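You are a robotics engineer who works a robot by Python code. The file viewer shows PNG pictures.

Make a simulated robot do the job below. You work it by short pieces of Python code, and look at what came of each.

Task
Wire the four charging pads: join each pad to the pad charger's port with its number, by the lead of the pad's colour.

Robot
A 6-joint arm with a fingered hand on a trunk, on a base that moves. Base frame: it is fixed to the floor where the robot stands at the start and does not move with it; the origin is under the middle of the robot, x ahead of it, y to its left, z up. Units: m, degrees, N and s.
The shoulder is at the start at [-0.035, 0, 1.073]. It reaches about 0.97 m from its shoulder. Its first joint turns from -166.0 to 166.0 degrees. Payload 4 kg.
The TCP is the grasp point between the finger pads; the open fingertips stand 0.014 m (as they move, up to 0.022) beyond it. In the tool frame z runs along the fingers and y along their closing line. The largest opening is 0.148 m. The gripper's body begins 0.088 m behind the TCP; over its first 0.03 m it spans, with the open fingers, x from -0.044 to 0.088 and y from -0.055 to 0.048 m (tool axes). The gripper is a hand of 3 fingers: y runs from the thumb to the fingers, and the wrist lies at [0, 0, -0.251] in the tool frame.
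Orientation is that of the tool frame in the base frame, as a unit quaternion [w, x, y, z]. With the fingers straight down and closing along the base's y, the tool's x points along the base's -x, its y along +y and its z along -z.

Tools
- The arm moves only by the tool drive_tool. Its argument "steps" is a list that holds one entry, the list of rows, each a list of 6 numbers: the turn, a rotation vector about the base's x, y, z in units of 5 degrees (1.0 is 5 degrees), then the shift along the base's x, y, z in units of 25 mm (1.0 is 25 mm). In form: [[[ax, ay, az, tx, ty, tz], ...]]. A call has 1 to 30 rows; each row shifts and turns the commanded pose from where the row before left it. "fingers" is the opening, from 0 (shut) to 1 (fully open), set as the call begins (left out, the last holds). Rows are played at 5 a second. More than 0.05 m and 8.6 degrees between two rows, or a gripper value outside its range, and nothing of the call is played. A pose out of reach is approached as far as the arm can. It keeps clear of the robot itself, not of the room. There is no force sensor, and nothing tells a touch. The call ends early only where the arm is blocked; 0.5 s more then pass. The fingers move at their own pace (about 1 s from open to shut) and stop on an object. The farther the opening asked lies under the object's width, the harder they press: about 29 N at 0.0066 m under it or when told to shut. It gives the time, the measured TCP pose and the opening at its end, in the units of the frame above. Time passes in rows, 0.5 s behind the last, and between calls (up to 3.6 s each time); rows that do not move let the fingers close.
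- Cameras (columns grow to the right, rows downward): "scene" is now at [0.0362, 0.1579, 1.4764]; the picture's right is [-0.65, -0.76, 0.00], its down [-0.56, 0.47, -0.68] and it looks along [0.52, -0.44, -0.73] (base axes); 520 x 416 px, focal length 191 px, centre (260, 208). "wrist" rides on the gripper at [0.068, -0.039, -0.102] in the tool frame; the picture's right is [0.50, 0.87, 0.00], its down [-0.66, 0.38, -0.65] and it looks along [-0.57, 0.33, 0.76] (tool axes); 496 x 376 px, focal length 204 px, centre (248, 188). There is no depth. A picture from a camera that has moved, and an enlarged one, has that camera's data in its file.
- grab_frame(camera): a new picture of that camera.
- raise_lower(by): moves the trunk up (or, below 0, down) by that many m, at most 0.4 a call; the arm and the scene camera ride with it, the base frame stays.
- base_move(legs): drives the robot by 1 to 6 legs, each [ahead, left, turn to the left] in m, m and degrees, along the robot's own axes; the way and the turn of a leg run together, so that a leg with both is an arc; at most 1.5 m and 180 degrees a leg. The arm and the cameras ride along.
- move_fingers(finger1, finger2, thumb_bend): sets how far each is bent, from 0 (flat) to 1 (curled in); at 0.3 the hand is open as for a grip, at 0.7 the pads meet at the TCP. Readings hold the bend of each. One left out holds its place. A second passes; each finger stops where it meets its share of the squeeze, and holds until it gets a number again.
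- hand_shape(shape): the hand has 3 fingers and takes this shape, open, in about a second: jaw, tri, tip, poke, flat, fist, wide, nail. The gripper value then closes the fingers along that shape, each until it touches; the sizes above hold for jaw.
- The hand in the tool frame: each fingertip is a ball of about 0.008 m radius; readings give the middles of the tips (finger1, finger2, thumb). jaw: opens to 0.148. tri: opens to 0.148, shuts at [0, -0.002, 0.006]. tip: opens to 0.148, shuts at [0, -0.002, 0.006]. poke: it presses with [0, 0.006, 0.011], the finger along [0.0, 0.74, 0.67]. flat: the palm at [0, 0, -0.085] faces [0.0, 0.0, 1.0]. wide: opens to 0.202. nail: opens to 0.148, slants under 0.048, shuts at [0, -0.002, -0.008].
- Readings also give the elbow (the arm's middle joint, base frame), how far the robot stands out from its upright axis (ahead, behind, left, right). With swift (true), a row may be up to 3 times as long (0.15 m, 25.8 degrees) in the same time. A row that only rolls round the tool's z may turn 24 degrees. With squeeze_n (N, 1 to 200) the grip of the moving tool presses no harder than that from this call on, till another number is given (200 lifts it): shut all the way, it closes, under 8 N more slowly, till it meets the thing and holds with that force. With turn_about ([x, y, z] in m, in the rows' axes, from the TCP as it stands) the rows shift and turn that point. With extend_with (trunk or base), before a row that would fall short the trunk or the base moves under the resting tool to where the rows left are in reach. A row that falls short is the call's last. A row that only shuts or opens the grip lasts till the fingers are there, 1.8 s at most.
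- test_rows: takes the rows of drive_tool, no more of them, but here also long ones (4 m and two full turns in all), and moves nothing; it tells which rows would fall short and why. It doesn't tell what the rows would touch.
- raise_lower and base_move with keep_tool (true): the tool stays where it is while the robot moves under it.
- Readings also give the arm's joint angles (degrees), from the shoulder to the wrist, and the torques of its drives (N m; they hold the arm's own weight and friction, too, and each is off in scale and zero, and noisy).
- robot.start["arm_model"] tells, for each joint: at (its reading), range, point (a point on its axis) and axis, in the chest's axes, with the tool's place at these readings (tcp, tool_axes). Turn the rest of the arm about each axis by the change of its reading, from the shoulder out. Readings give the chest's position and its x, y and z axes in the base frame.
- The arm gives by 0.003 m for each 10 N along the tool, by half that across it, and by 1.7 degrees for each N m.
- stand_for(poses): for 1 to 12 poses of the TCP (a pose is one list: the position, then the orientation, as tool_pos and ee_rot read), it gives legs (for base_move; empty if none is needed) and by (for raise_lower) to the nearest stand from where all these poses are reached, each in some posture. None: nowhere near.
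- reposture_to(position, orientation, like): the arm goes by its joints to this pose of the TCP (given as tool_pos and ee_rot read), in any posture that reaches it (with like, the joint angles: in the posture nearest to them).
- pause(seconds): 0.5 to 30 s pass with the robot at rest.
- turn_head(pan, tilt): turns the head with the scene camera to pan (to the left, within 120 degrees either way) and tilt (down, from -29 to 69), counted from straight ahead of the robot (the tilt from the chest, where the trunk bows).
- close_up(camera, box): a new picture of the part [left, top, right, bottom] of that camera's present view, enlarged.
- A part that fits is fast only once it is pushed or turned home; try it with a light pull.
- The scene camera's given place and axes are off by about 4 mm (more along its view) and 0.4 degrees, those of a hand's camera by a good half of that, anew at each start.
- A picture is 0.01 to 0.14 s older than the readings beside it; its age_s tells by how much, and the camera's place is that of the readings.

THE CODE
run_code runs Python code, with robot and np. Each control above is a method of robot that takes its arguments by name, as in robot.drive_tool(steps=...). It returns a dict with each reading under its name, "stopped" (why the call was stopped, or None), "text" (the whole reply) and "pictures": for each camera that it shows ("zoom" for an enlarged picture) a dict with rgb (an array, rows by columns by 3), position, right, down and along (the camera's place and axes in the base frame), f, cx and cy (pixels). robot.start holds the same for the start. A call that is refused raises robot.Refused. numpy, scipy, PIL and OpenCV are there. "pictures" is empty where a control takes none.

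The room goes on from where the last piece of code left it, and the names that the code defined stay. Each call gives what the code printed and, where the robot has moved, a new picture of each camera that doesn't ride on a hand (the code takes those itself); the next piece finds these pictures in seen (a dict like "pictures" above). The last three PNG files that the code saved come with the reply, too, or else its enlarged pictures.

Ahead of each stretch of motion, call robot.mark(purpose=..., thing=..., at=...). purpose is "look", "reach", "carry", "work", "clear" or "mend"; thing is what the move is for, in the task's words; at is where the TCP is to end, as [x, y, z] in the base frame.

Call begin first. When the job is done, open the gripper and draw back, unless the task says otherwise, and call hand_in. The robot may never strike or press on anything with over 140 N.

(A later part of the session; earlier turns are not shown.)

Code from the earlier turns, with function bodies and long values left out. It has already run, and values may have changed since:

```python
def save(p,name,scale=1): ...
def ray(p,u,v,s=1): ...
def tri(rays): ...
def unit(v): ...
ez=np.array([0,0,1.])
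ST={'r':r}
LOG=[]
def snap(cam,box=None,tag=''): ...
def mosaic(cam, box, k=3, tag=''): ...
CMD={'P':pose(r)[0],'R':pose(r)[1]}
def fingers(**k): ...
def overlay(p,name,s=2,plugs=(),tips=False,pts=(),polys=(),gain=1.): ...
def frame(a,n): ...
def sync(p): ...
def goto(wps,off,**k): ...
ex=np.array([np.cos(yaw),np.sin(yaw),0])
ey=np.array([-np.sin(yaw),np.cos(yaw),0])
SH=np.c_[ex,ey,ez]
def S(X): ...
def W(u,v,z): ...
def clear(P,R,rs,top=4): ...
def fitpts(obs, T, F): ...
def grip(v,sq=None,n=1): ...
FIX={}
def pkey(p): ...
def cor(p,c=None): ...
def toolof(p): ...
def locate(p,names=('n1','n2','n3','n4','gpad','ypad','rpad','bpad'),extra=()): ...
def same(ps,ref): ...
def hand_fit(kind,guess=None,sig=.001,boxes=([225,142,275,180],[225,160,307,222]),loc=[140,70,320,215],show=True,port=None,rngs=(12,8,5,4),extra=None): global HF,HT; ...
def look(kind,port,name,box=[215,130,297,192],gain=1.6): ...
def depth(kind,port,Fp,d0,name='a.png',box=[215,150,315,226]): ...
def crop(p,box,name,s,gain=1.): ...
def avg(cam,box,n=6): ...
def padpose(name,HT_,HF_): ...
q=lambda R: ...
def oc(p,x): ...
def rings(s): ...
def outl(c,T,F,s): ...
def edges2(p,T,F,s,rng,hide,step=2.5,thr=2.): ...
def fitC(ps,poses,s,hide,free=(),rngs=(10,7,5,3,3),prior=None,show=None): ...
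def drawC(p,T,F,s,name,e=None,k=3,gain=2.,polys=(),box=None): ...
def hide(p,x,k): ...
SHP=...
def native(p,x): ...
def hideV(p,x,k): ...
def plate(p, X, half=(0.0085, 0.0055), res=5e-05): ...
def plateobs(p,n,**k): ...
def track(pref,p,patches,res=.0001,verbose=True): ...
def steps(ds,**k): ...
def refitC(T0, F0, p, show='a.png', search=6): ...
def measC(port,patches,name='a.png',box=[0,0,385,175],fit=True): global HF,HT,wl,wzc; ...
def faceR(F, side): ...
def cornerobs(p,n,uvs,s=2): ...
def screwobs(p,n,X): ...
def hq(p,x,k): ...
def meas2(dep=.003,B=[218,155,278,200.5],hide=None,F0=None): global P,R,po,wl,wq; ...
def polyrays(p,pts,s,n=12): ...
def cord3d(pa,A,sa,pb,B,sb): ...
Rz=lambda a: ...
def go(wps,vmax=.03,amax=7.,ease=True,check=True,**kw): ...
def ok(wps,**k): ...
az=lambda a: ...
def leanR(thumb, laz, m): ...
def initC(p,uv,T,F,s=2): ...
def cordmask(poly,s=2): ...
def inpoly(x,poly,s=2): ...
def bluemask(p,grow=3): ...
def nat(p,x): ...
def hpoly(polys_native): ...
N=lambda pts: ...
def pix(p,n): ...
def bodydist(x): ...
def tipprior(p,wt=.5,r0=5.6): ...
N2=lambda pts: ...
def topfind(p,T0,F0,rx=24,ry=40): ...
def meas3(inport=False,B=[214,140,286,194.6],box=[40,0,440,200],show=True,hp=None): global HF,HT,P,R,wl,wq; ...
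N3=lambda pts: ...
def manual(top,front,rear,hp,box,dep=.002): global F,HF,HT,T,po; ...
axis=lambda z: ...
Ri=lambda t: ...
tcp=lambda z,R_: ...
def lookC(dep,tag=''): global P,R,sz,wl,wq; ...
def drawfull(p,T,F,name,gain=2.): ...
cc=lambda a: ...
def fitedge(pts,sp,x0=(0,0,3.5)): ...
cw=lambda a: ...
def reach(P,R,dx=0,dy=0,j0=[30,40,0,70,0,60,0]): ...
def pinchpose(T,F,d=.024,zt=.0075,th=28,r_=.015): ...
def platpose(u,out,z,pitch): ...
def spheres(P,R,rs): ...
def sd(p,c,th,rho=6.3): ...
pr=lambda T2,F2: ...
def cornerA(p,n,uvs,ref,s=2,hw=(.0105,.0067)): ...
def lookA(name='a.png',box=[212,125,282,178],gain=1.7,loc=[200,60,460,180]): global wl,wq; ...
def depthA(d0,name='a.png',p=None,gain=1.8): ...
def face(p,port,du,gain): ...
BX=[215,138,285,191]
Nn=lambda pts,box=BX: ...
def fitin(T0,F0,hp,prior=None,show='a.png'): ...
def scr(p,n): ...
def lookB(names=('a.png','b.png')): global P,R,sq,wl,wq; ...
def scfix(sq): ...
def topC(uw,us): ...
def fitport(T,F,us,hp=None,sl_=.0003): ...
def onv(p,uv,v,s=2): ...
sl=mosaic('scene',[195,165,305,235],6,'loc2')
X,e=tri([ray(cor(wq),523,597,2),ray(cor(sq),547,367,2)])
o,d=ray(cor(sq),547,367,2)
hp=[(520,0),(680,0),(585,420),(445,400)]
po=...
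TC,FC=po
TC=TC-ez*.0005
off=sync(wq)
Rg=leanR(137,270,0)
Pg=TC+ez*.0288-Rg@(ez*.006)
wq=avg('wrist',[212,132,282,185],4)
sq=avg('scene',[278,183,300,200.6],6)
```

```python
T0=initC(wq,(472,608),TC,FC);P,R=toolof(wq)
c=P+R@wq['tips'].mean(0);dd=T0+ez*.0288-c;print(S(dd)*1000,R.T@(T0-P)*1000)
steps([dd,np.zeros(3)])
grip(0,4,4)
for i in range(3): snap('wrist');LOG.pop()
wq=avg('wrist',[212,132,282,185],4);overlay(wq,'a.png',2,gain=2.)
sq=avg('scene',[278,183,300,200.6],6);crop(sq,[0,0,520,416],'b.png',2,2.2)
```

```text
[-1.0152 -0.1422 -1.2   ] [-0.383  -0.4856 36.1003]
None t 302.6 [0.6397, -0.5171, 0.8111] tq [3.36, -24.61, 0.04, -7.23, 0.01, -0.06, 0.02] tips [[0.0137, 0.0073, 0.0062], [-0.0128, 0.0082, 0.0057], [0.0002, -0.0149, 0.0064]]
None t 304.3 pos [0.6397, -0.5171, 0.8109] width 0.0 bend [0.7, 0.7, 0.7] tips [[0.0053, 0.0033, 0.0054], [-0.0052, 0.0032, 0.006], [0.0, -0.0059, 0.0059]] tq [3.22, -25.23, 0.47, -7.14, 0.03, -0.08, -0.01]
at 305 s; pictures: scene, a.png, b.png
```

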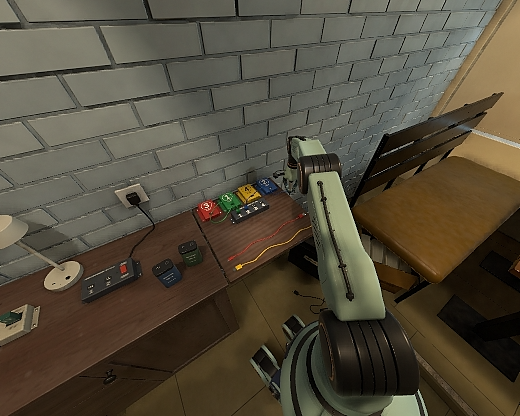

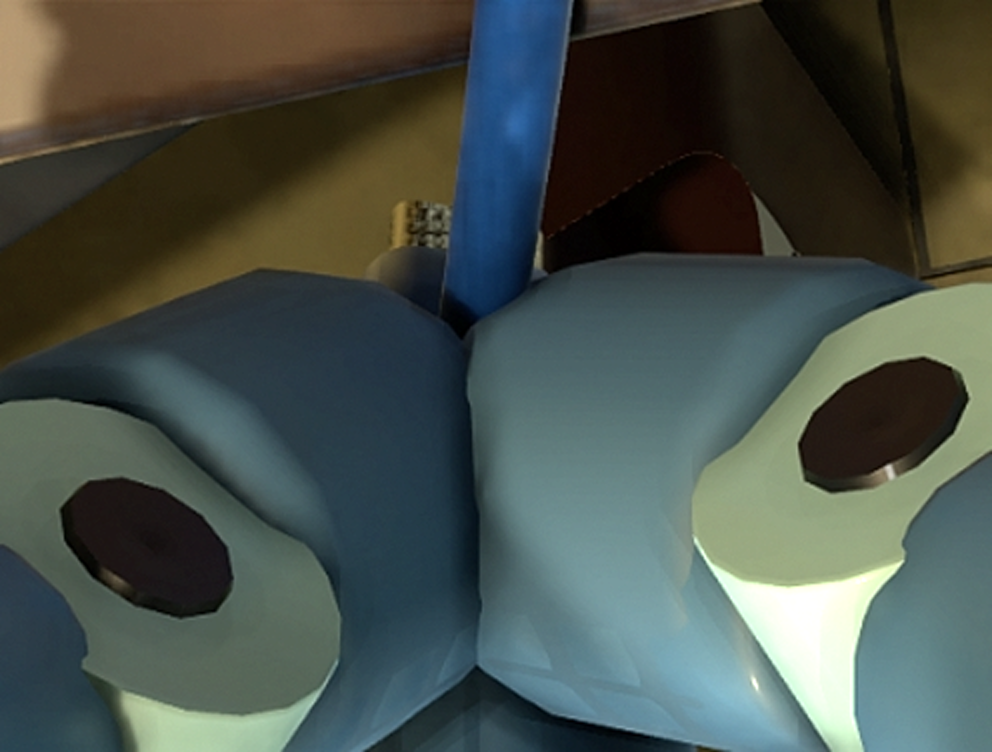

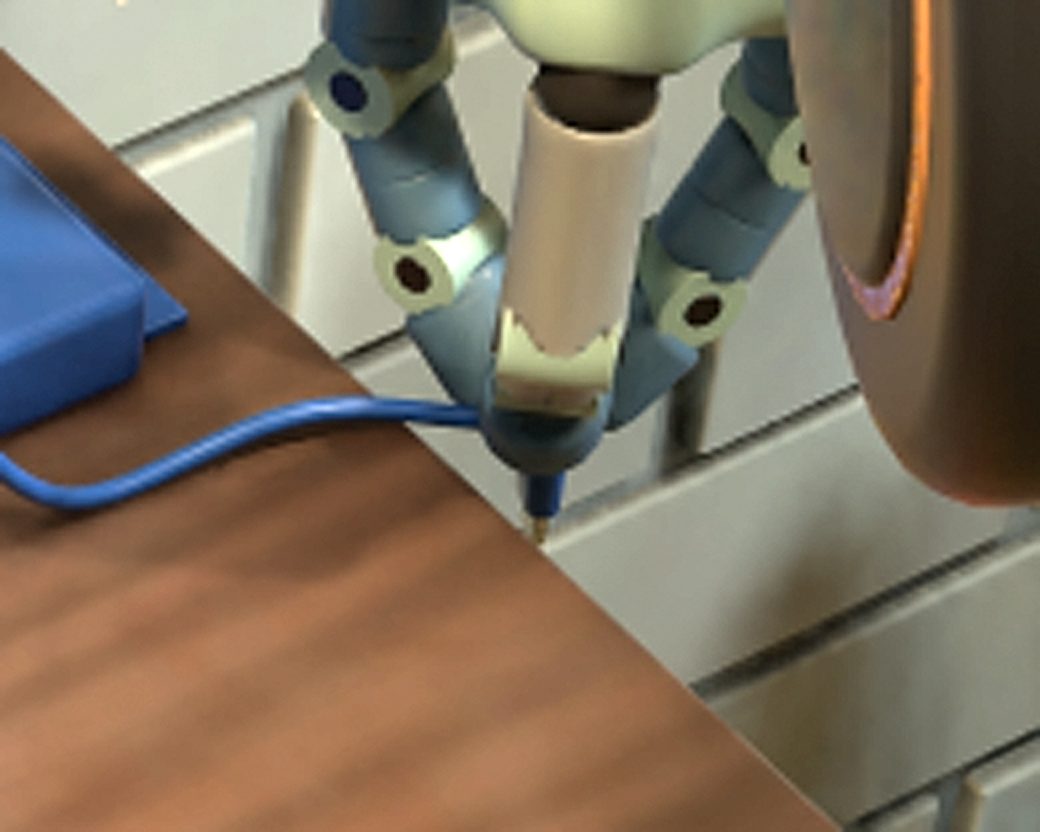

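```python
grip(.085,8,2)
for i in range(3): snap('wrist');LOG.pop()
wq=avg('wrist',[212,132,282,185],4);drawfull(wq,TC,FC,'a.png')
sq=avg('scene',[278,183,300,200.6],6);crop(sq,[0,0,520,416],'b.png',2,2.2)
```

```text
None t 305.8 pos [0.6397, -0.5171, 0.811] width 0.0117 bend [0.67, 0.67, 0.67] tips [[0.0118, 0.0071, 0.0063], [-0.012, 0.0074, 0.006], [-0.0001, -0.0138, 0.0056]] tq [3.52, -25.28, 0.13, -7.29, 0.02, -0.12, 0.01]
at 306 s; pictures: scene, a.png, b.png
```

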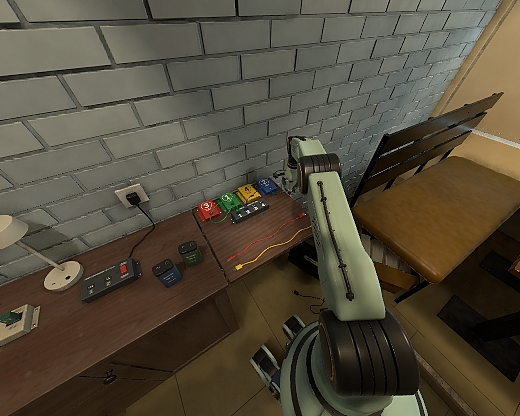

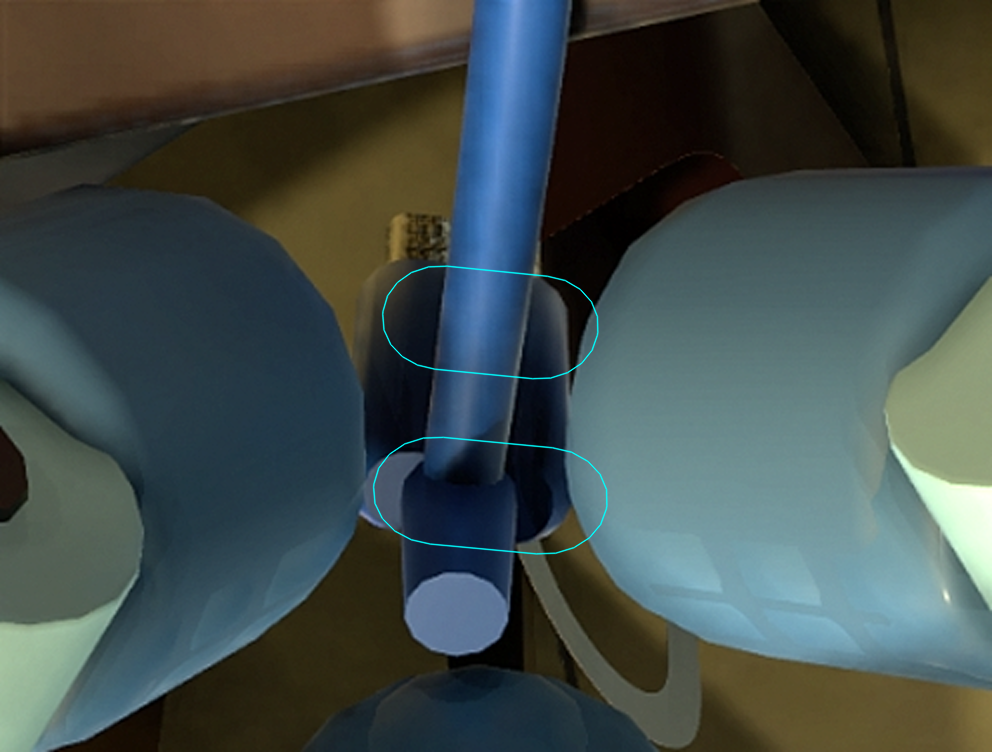

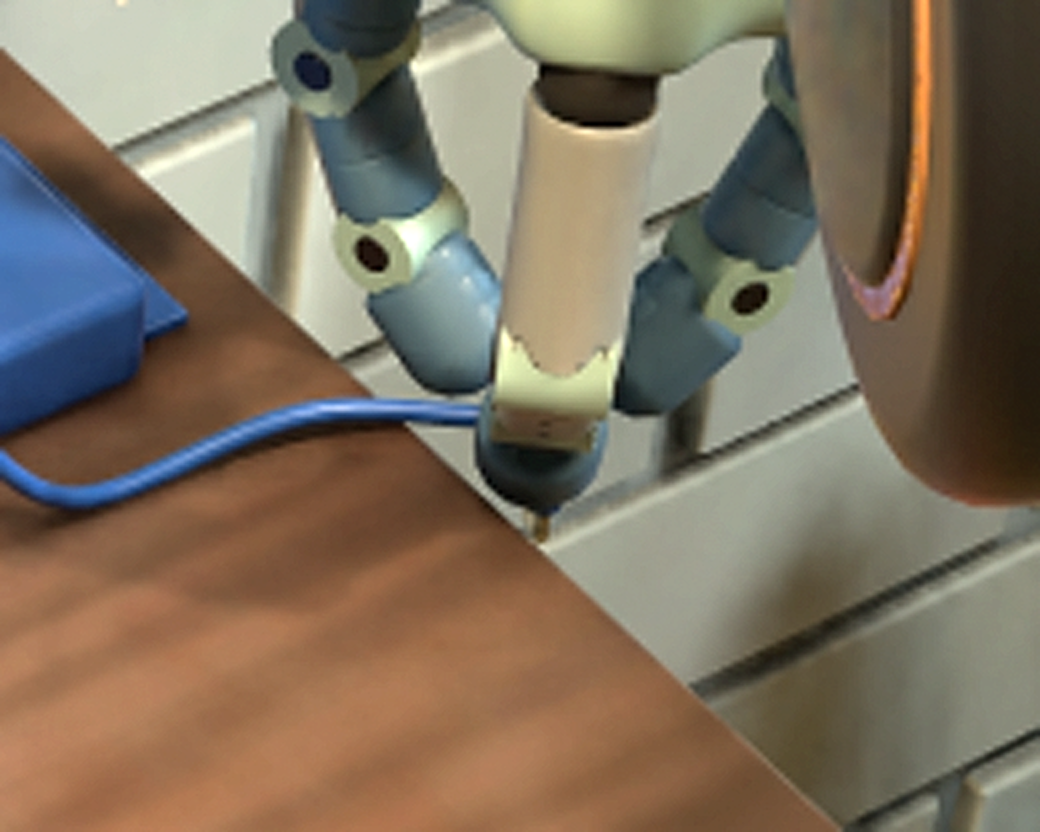

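```python
same([sq],sl)
o,d=ray(cor(sq),541,540,2)
hp=[[(468,0),(575,0),(508,490),(420,480)],[(0,180),(250,220),(365,380),(372,500),(300,752),(0,752)],[(565,430),(620,270),(992,150),(992,752),(600,752),(562,500)]]
T0=initC(wq,(456,613),TC-ez*.002,FC)
(po,),_=fitC([wq],[(T0,FC)],SHP,lambda p,x,k:np.any([inpoly(x,h) for h in hp],0),rngs=(12,8,6,4,3),show=['a.png'],prior=lambda i,T,F:np.tile(np.cross(T-o,d)/.001,4))
TC,FC=po;yaw=np.degrees(np.arctan2(*S(FC[:,0])[1::-1]))+180;print(S(TC),(SH.T@FC).round(3),yaw)
P,R=toolof(wq);print('now',S(P+R@wq['tips'].mean(0)-TC)*1000)
for m in (0,6,10):
    Rg=leanR(yaw,270,m);Pg=TC+ez*.0198-Rg@[0,-.001,.006];print(m,S(Pg),clear(Pg,Rg,[.015]*3,3),reach(Pg,Rg,j0=[45,65,0,35,10,70,-10]))
```

```text
med res 0.29 n 258 {}
[ 0.7    -0.4294  0.7737] [[ 0.931 -0.365  0.002]
 [-0.365 -0.931  0.004]
 [ 0.    -0.004 -1.   ]] 158.6007541209811
now [ 1.4489  0.2712 30.5086]
0 [ 0.701  -0.4298  0.7995] [(np.float64(1.1), 'cap0', 'shelf'), (np.float64(1.8), 'dj0', 'shelf'), (np.float64(6.5), 'dj2', 'shelf')] ([39.0, 64.0, 0.0, 42.0, 7.0, 66.0, -12.0], np.float64(0.0))
6 [ 0.701  -0.4304  0.7994] [(np.float64(2.5), 'cap0', 'shelf'), (np.float64(4.4), 'dj0', 'shelf'), (np.float64(8.0), 'cap2', 'shelf')] ([41.0, 69.0, 0.0, 32.0, 12.0, 75.0, -15.0], np.float64(0.0))
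10 [ 0.701  -0.4308  0.7994] [(np.float64(3.5), 'cap0', 'shelf'), (np.float64(6.2), 'dj0', 'shelf'), (np.float64(8.8), 'cap2', 'shelf')] ([42.0, 77.0, 0.0, 17.0, 15.0, 85.0, -15.0], np.float64(0.0))
at 306 s; pictures: a.png
```

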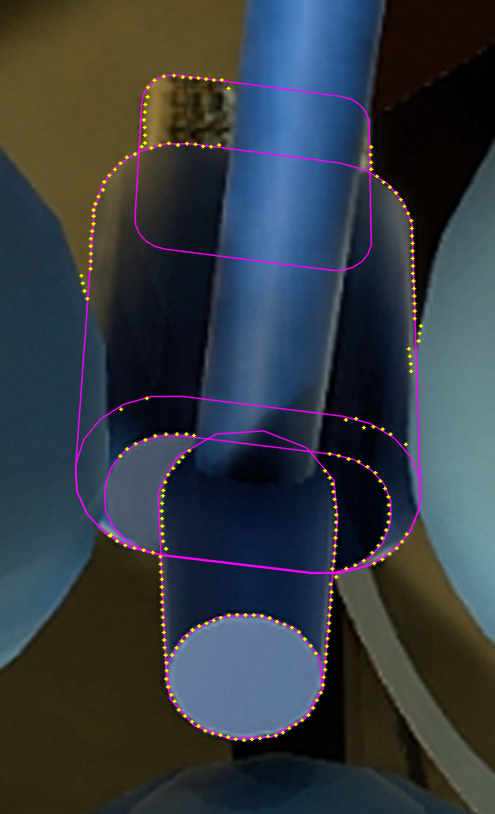

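```python
off=sync(wq);Rg=leanR(150,270,5);Pg=TC+ez*.0198-Rg@[0,-.0007,.006]-ey*.0005
print(clear(Pg,Rg,[.0155]*3,2))
goto([(Pg,Rg)],off,vmax=.004,amax=5,fingers=.1,squeeze_n=8)
for i in range(3): snap('wrist');LOG.pop()
wq=avg('wrist',BX,4);drawfull(wq,TC,FC,'a.png')
P,R=toolof(wq);print('now',S(P+R@wq['tips'].mean(0)-TC)*1000)
```

```text
[(np.float64(5.1), 'cap0', 'shelf'), (np.float64(5.1), 'cap2', 'shelf')]
rows 3 t 306.8 pos [ 0.6373 -0.5212  0.8   ] err mm [ 0.2 -0.5 -0.2] deg [-0.45 -0.1   0.03] j [40.7, 67.9, 0.0, 34.4, 10.9, 73.1, -5.9] tq [3.81, -25.13, 0.34, -7.16, 0.12, 0.01, 0.07] bend [0.66, 0.66, 0.66] tips [[0.0131, 0.0081, 0.0063], [-0.0128, 0.0068, 0.0057], [0.0001, -0.0148, 0.0061]]
now [ 0.7396 -1.1888 19.6367]
at 307 s; pictures: scene, a.png
```

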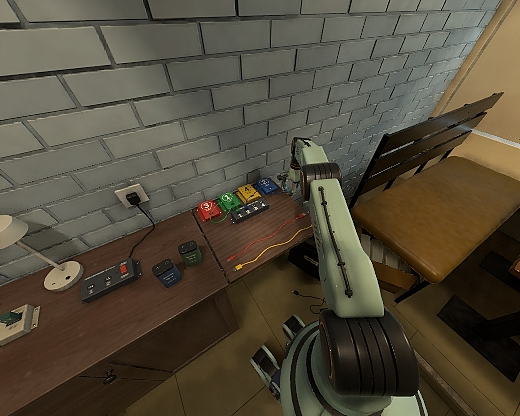

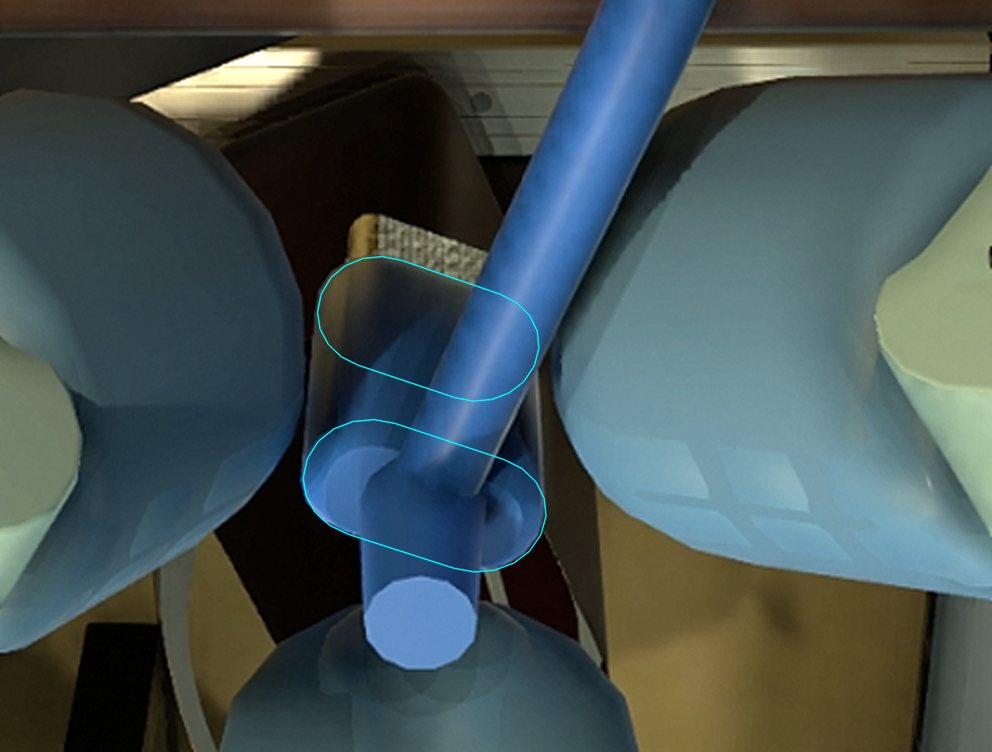

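```python
fingers(finger1=.73,finger2=.73,thumb_bend=.69)
for i in range(3): snap('wrist');LOG.pop()
wq=avg('wrist',BX,4);drawfull(wq,TC,FC,'a.png')
```

```text
None t 308.1 pos [0.6374, -0.5215, 0.7999] bend [0.69, 0.7, 0.68] tips [[0.0089, 0.0047, 0.0048], [-0.0092, 0.0039, 0.0051], [0.0004, -0.0098, 0.0048]]
at 308 s; pictures: scene, a.png
```

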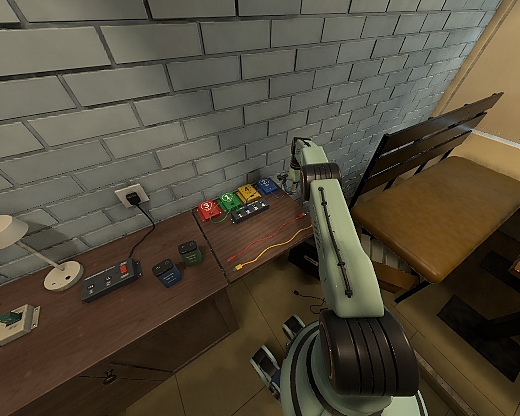

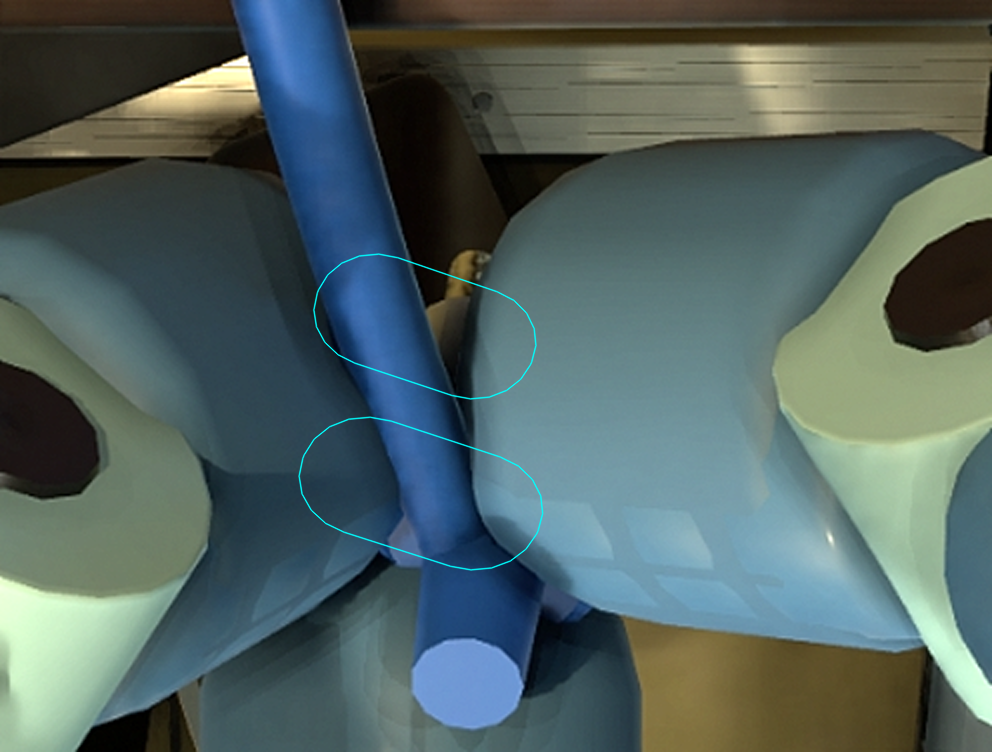

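```python
wq=avg('wrist',BX,5);overlay(wq,'a.png',2,tips=True,gain=2.4)
sq=avg('scene',[278,183,300,200.6],6);crop(sq,[130,120,400,340],'b.png',4,2.4)
```

```text
at 308 s; pictures: a.png, b.png
```

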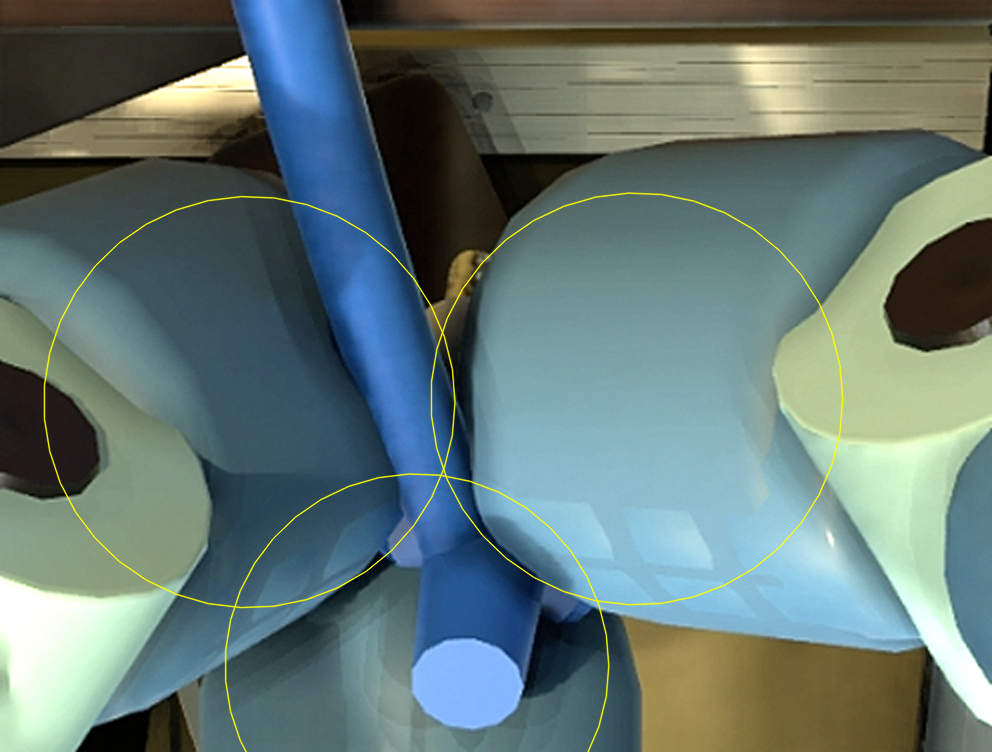

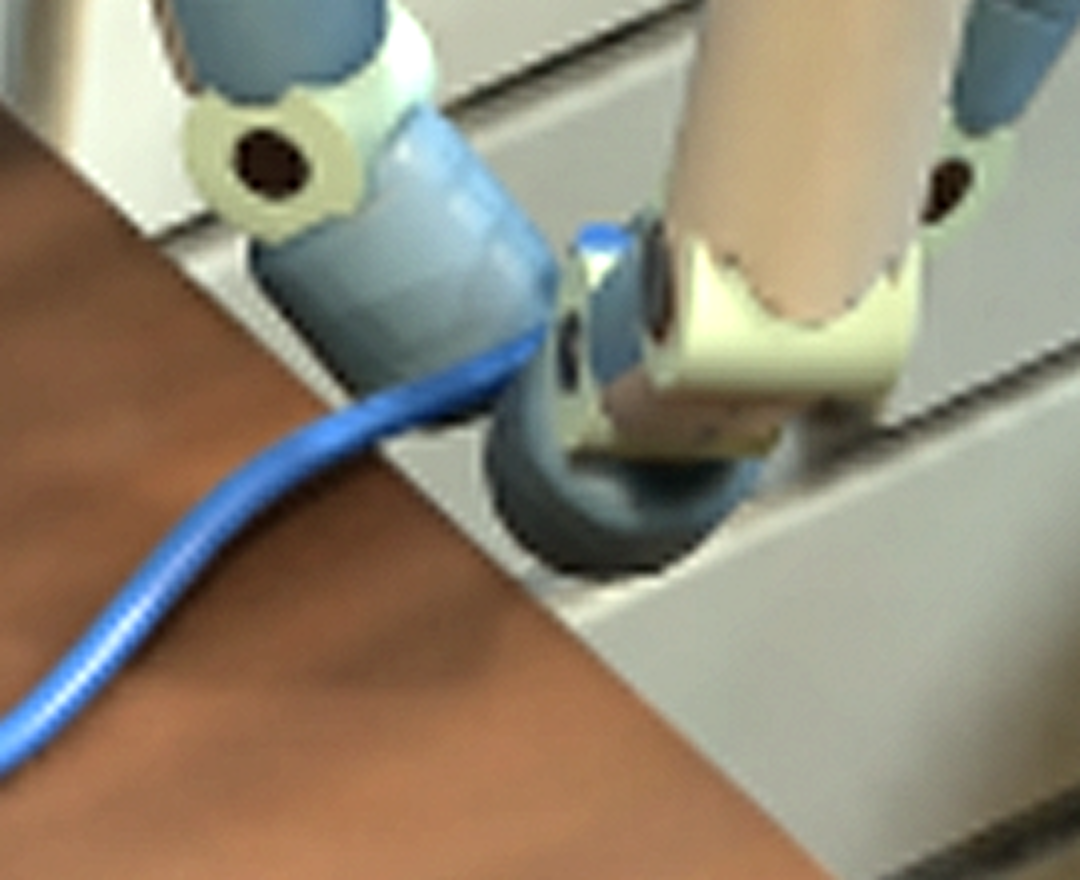

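```python
same([sq],sl);P,R=toolof(wq)
us=(np.array([603,241])/4+[130,120])*2
X,e=tri([ray(cor(wq),467,683,2),ray(cor(sq),*us,2)]);print('top in tool',R.T@(X-P)*1000,e)
F0=frame(R@[0,.15,1],R@[1,0,0]);print(R.T@F0)
T0=X+F0[:,2]*.0327
Tq,Fq=fitpts([(wq,np.array(uv)/2,Xp) for uv,Xp in [((467,683),(0,0,-.0327)),((466,251),(-.0036,.0008,0)),((386,552),(-.0046,-.0012,-.0235)),((575,618),(.0046,-.0022,-.0232))]]+[(sq,us/2,(0,0,-.0327))]*6,T0,F0)
print('HT',R.T@(Tq-P)*1000,(R.T@Fq).round(3),[(Fq.T@(P+R@t-Tq)*1000).round(1).tolist() for t in wq['tips']])
drawC(wq,Tq,Fq,SHP,'a.png',gain=2.4)
```

```text
top in tool [ 0.8298  0.8106 -8.4576] [0.00010309652407493845, 0.00010309652407498883]
[[ 0.      1.      0.    ]
 [-0.9889 -0.      0.1483]
 [ 0.1483  0.      0.9889]]
pts fit [ 0.6415 -0.5202  0.7767] a [ 0.1275  0.0474 -0.9907] n [-0.6686 -0.7337 -0.1211] res mm [-0.8  1.2 -0.3  0.6  0.6 -2.   0.6 -1.   0.3 -0.3  0.3 -0.3  0.3 -0.3
  0.3 -0.3  0.3 -0.3  0.3 -0.3]
HT [ 1.7081  3.8773 22.4999] [[-0.077 -0.996  0.044]
 [ 0.991 -0.072  0.112]
 [-0.109  0.052  0.993]] [[2.2, -8.2, -17.2], [2.8, 10.0, -17.8], [-11.5, 1.4, -19.2]]
at 308 s; pictures: a.png
```

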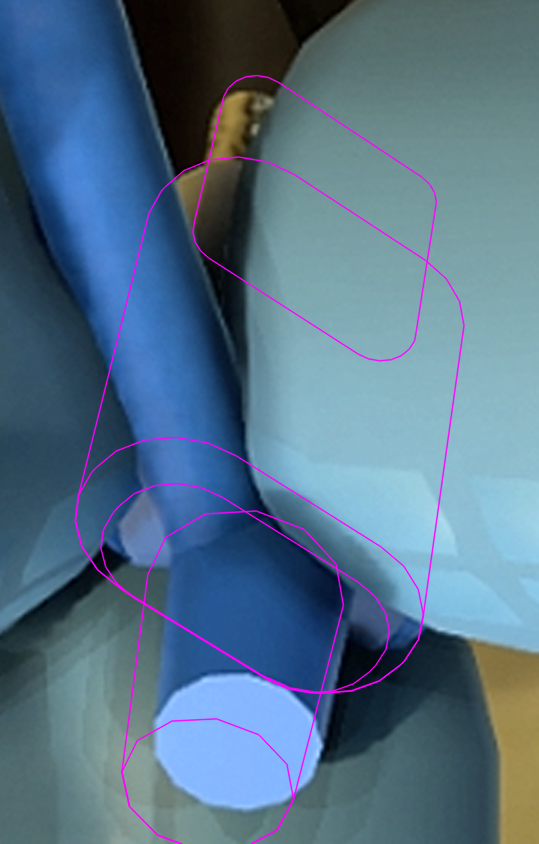

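```python
steps([ez*.003-ey*.001],squeeze_n=18)
fingers(finger1=.73,finger2=.73)
for i in range(3): snap('wrist');LOG.pop()
wq=avg('wrist',BX,5);overlay(wq,'a.png',2,gain=2.4)
```

```text
None t 308.7 [0.6384, -0.5225, 0.8026] tq [3.52, -25.48, 0.32, -7.61, 0.12, -0.04, -0.04] tips [[0.0089, 0.0047, 0.0048], [-0.0076, 0.0032, 0.0036], [0.0, -0.0102, 0.0082]]
None t 310.0 pos [0.6385, -0.5225, 0.8027] bend [0.7, 0.71, 0.69] tips [[0.0087, 0.0016, 0.0047], [-0.0073, 0.001, 0.0036], [-0.0005, -0.0119, 0.0061]]
at 310 s; pictures: scene, a.png
```

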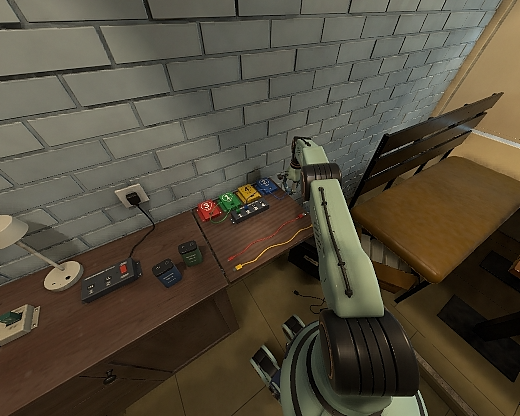

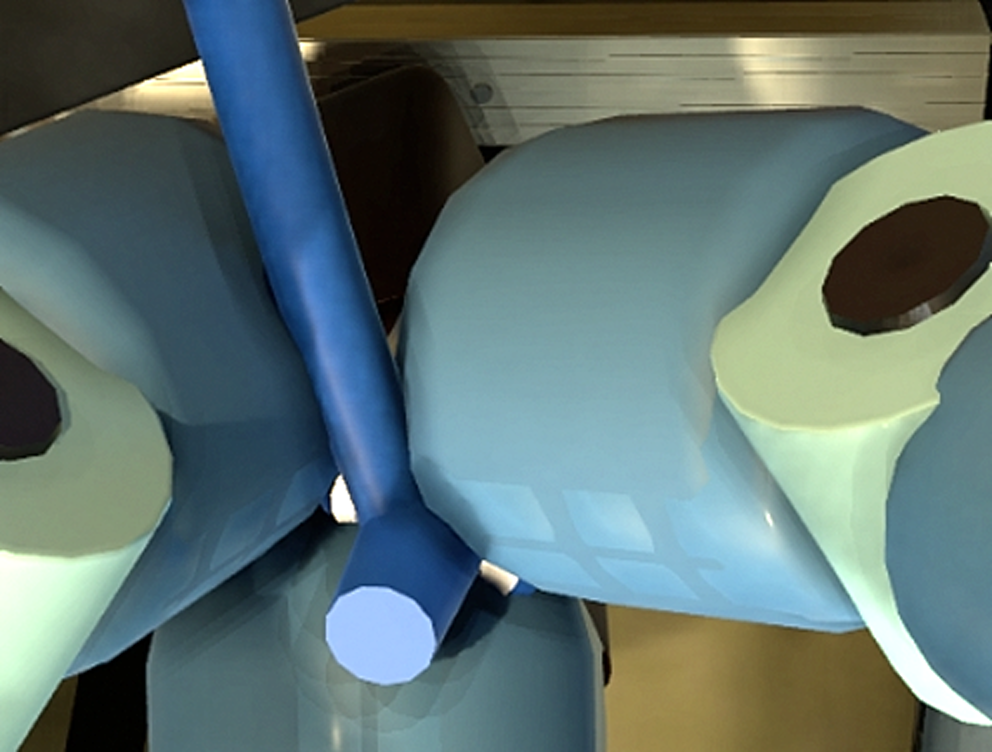

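```python
Pc=CMD['P'].copy();Rn=leanR(141,270,2)
go([(Pc-ey*.02-ez*.012-ex*.004,Rn)],vmax=.009)
steps([np.zeros(3),ez*.006,ez*.012,ez*.012],fingers=.13,squeeze_n=6)
for i in range(3): snap('wrist');LOG.pop()
wq=avg('wrist',[205,110,295,178],4);overlay(wq,'a.png',2,gain=2.)
sq=avg('scene',[278,183,302,202.2],6);crop(sq,[0,0,520,416],'b.png',2,2.2)
```

```text
rows 3 t 311.1 pos [ 0.63   -0.5421  0.7909] err mm [-0.3 -1.1 -0.3] deg [-0.37 -0.08  0.09] j [41.3, 69.2, 0.0, 33.1, 8.2, 71.5, 2.9] tq [3.45, -25.14, 0.19, -7.23, -0.01, -0.04, -0.01] bend [0.7, 0.71, 0.69] tips [[0.0087, 0.0016, 0.0047], [-0.0061, 0.002, 0.0038], [0.0004, -0.0104, 0.0056]]
None t 312.5 [0.6302, -0.5417, 0.8209] tq [3.8, -24.82, 0.39, -7.34, 0.03, 0.02, 0.03] tips [[0.0147, 0.0092, 0.0055], [-0.0154, 0.0086, 0.0062], [0.0001, -0.0181, 0.0055]]
at 313 s; pictures: scene, a.png, b.png
```

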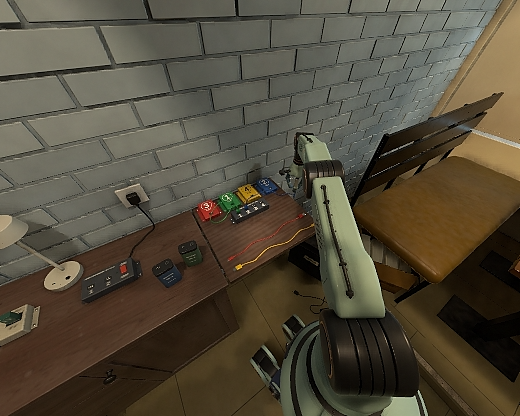

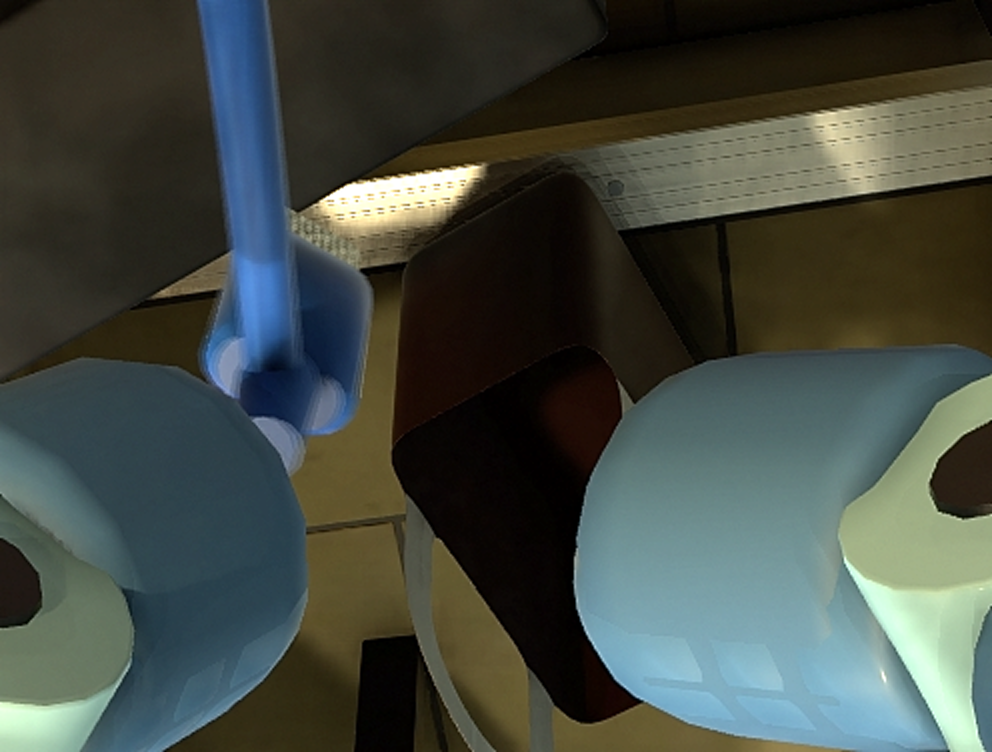

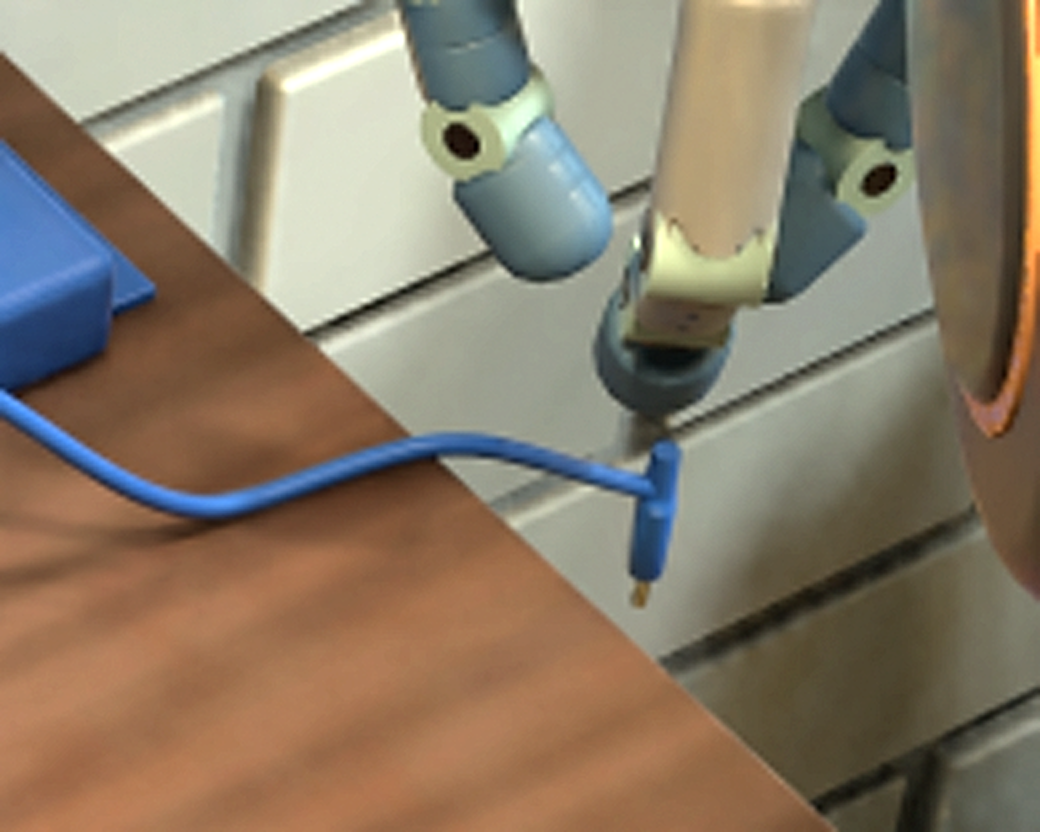

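```python
import inspect
for i in range(3): snap('wrist');LOG.pop()
w0=snap('wrist');save(w0,'a.png',2)
s0=avg('scene',[270,172,310,204],4);save(s0,'b.png',2)
s1=snap('scene');save(s1,'c.png',2)
```

```text
at 314 s; pictures: a.png, b.png, c.png
```

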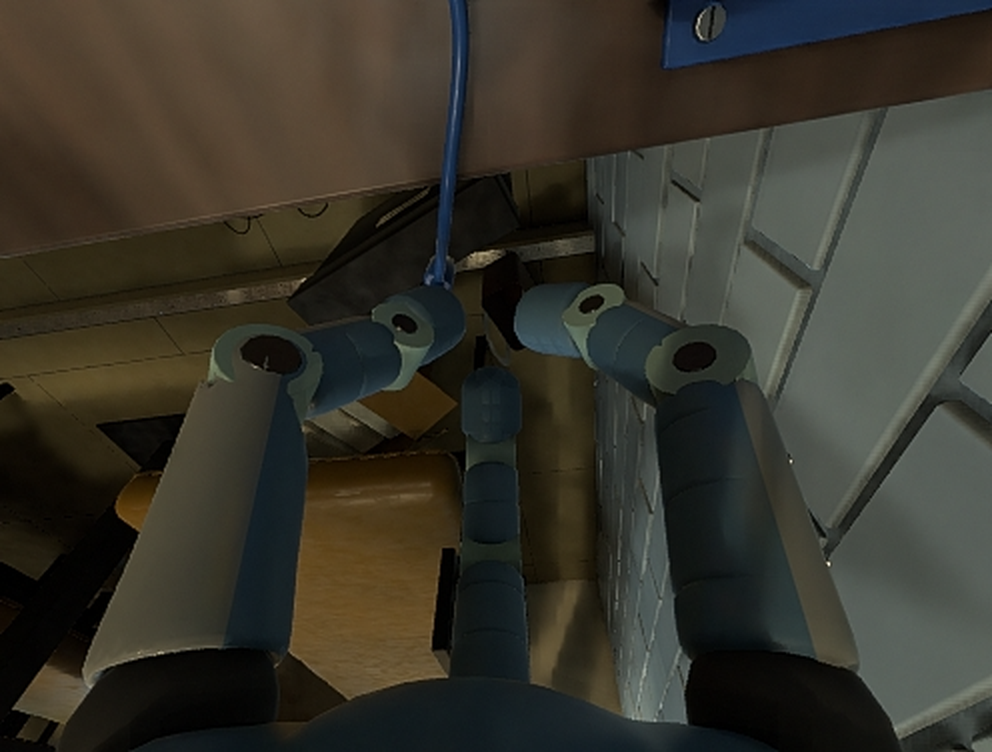

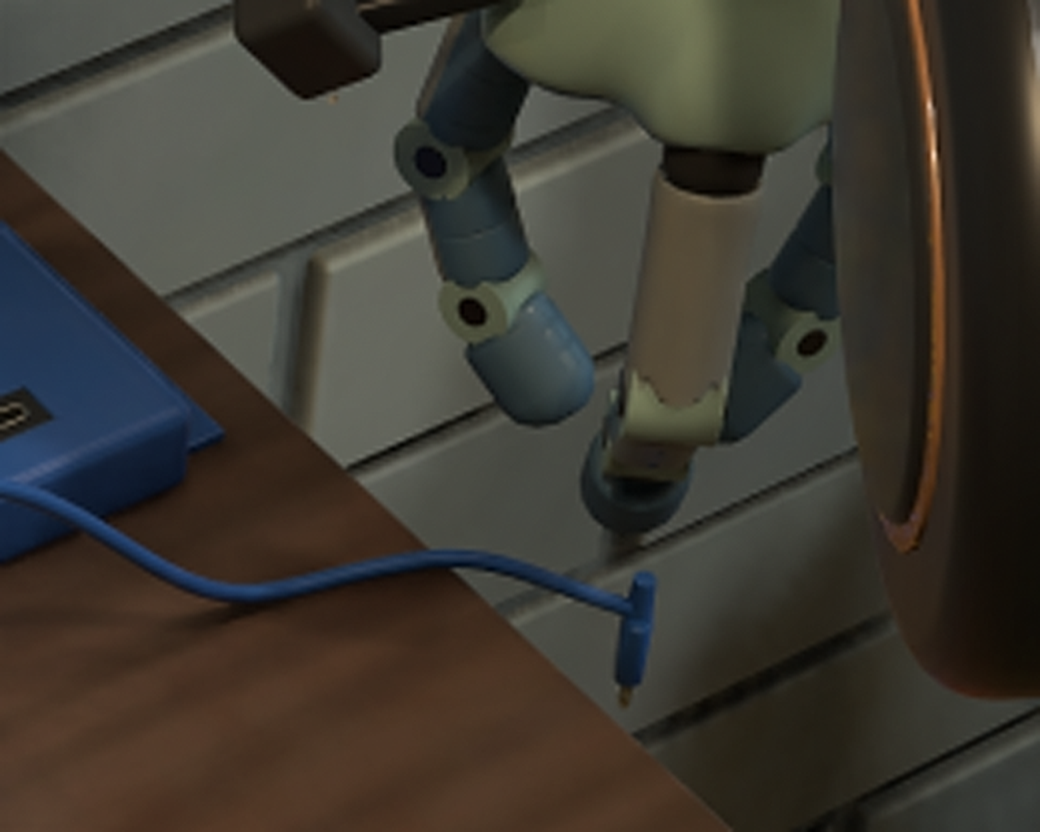

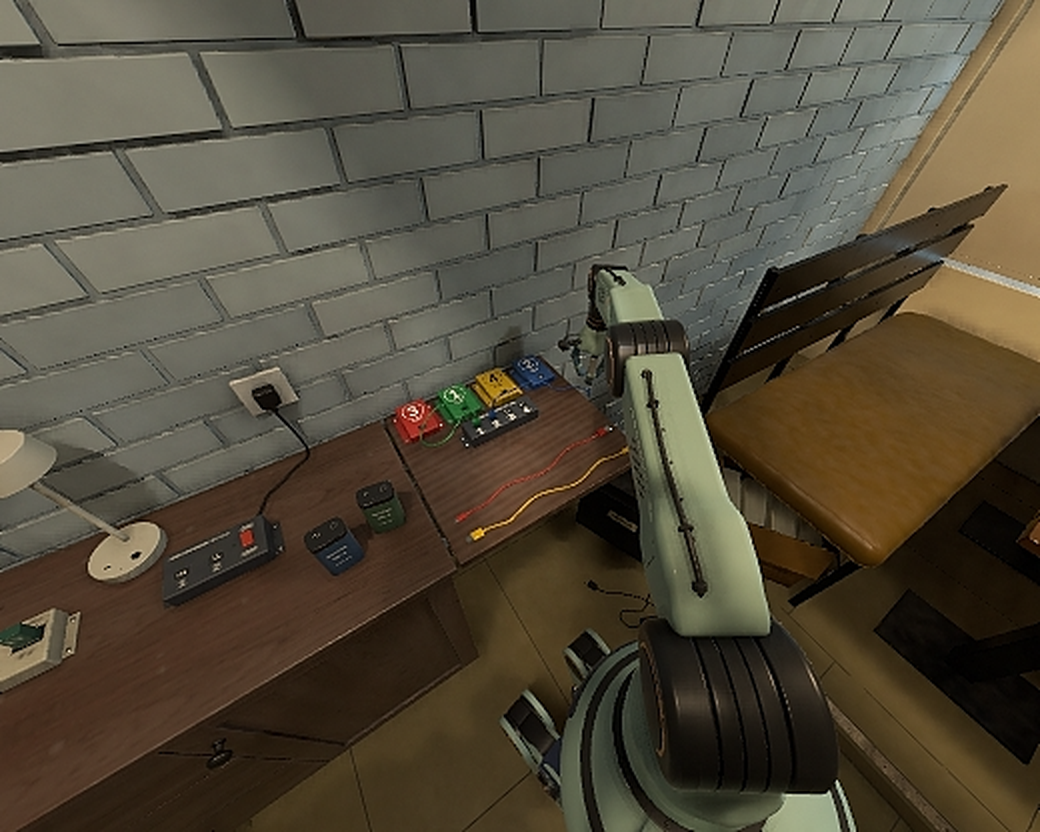

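```python
wq=avg('wrist',[195,112,245,150],6);wl=mosaic('wrist',[130,20,400,200],3,'loc');same([wq],wl)
sq=avg('scene',[286,191,302,203.8],8);same([sq],sl)
overlay(wq,'a.png',2,gain=2.5);overlay(sq,'b.png',2,gain=2.2)
print(ST['r']['fingertips'],ST['r']['joint angles'],CMD['P'],toolof(wl)[0], pkey(wl) in FIX)
```

```text
[[0.0147, 0.0092, 0.0055], [-0.0154, 0.0086, 0.0062], [0.0001, -0.0181, 0.0055]] [41.6, 66.4, 0.0, 33.9, 8.1, 73.5, 2.9] [ 0.6303 -0.541   0.8212] [ 0.63   -0.5409  0.8206] False
at 314 s; pictures: a.png, b.png
```

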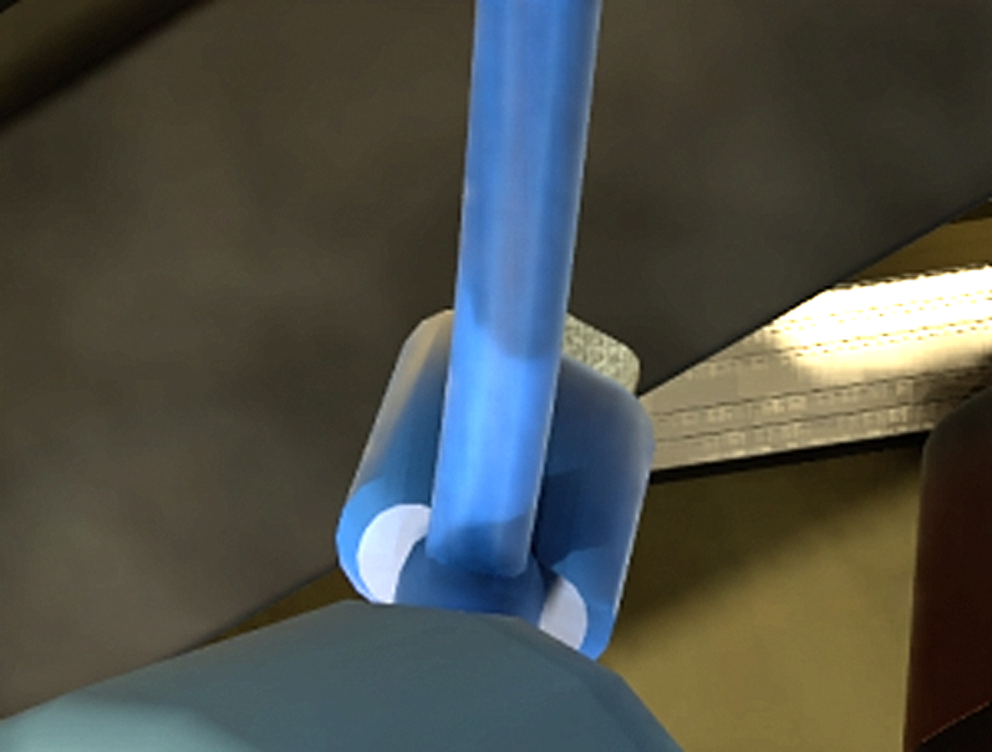

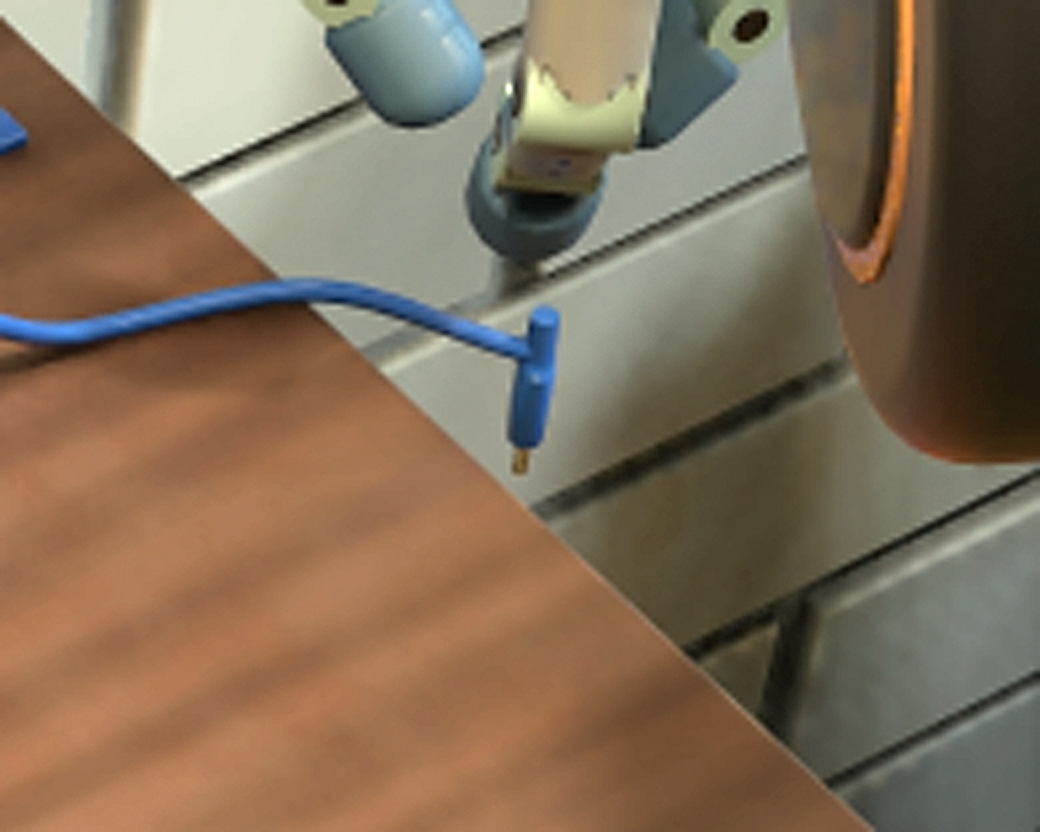

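```python
Xs,e1=tri([ray(cor(wq),468,590,2),ray(cor(sq),537,362,2)])
Xt,e2_=tri([ray(cor(wq),575,345,2),ray(cor(sq),520,470,2)])
print(S(Xs),e1,S(Xt),e2_,np.linalg.norm(Xs-Xt))
a=unit(Xt-Xs)
best=[]
hp=[Nn([(0,720),(340,590),(530,605),(620,680),(680,752),(0,752)],[195,112,245,150]),Nn([(465,0),(610,0),(535,590),(420,570)],[195,112,245,150])]
for psi in (130,140,150):
    F0=frame(-ez,az(psi+90));T0=Xs-ez*.0239
    os_,ds_=ray(cor(sq),537,362,2);ot,dt=ray(cor(sq),520,470,2)
    pr=lambda i,T,F:np.tile(np.r_[np.cross(T-F[:,2]*.0239-os_,ds_)/.001,np.cross(T-ot,dt)/.001],3)
    (po,),_=fitC([wq],[(T0,F0)],SHP,hpoly(hp),rngs=(14,10,7,5,3),prior=pr,show=['a.png'])
    T,F=po;print(S(T),(SH.T@F).round(3).tolist(),np.degrees(np.arctan2(S(F[:,0])[1],S(F[:,0])[0])))
drawC(sq,T,F,SHP,'b.png',k=6,gain=2.2)
```

```text
[ 0.6765 -0.444   0.7815] [0.0001882373111710653, 0.00018823731117124747] [ 0.6776 -0.4459  0.7548] [0.0002494625509413741, 0.0002494625509414191] 0.02680850209900535
med res 0.22 n 246 {}
[ 0.6775 -0.4436  0.7596] [[0.775, -0.631, 0.018], [-0.631, -0.776, -0.006], [0.018, -0.006, -1.0]] -39.14202526333163
med res 0.22 n 246 {}
[ 0.6775 -0.4435  0.7596] [[0.775, -0.631, 0.018], [-0.631, -0.775, -0.006], [0.018, -0.006, -1.0]] -39.15601003141297
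med res 0.23 n 246 {}
[ 0.6775 -0.4435  0.7596] [[0.776, -0.631, 0.018], [-0.631, -0.776, -0.006], [0.018, -0.006, -1.0]] -39.12297932255196
at 314 s; pictures: a.png, b.png
```

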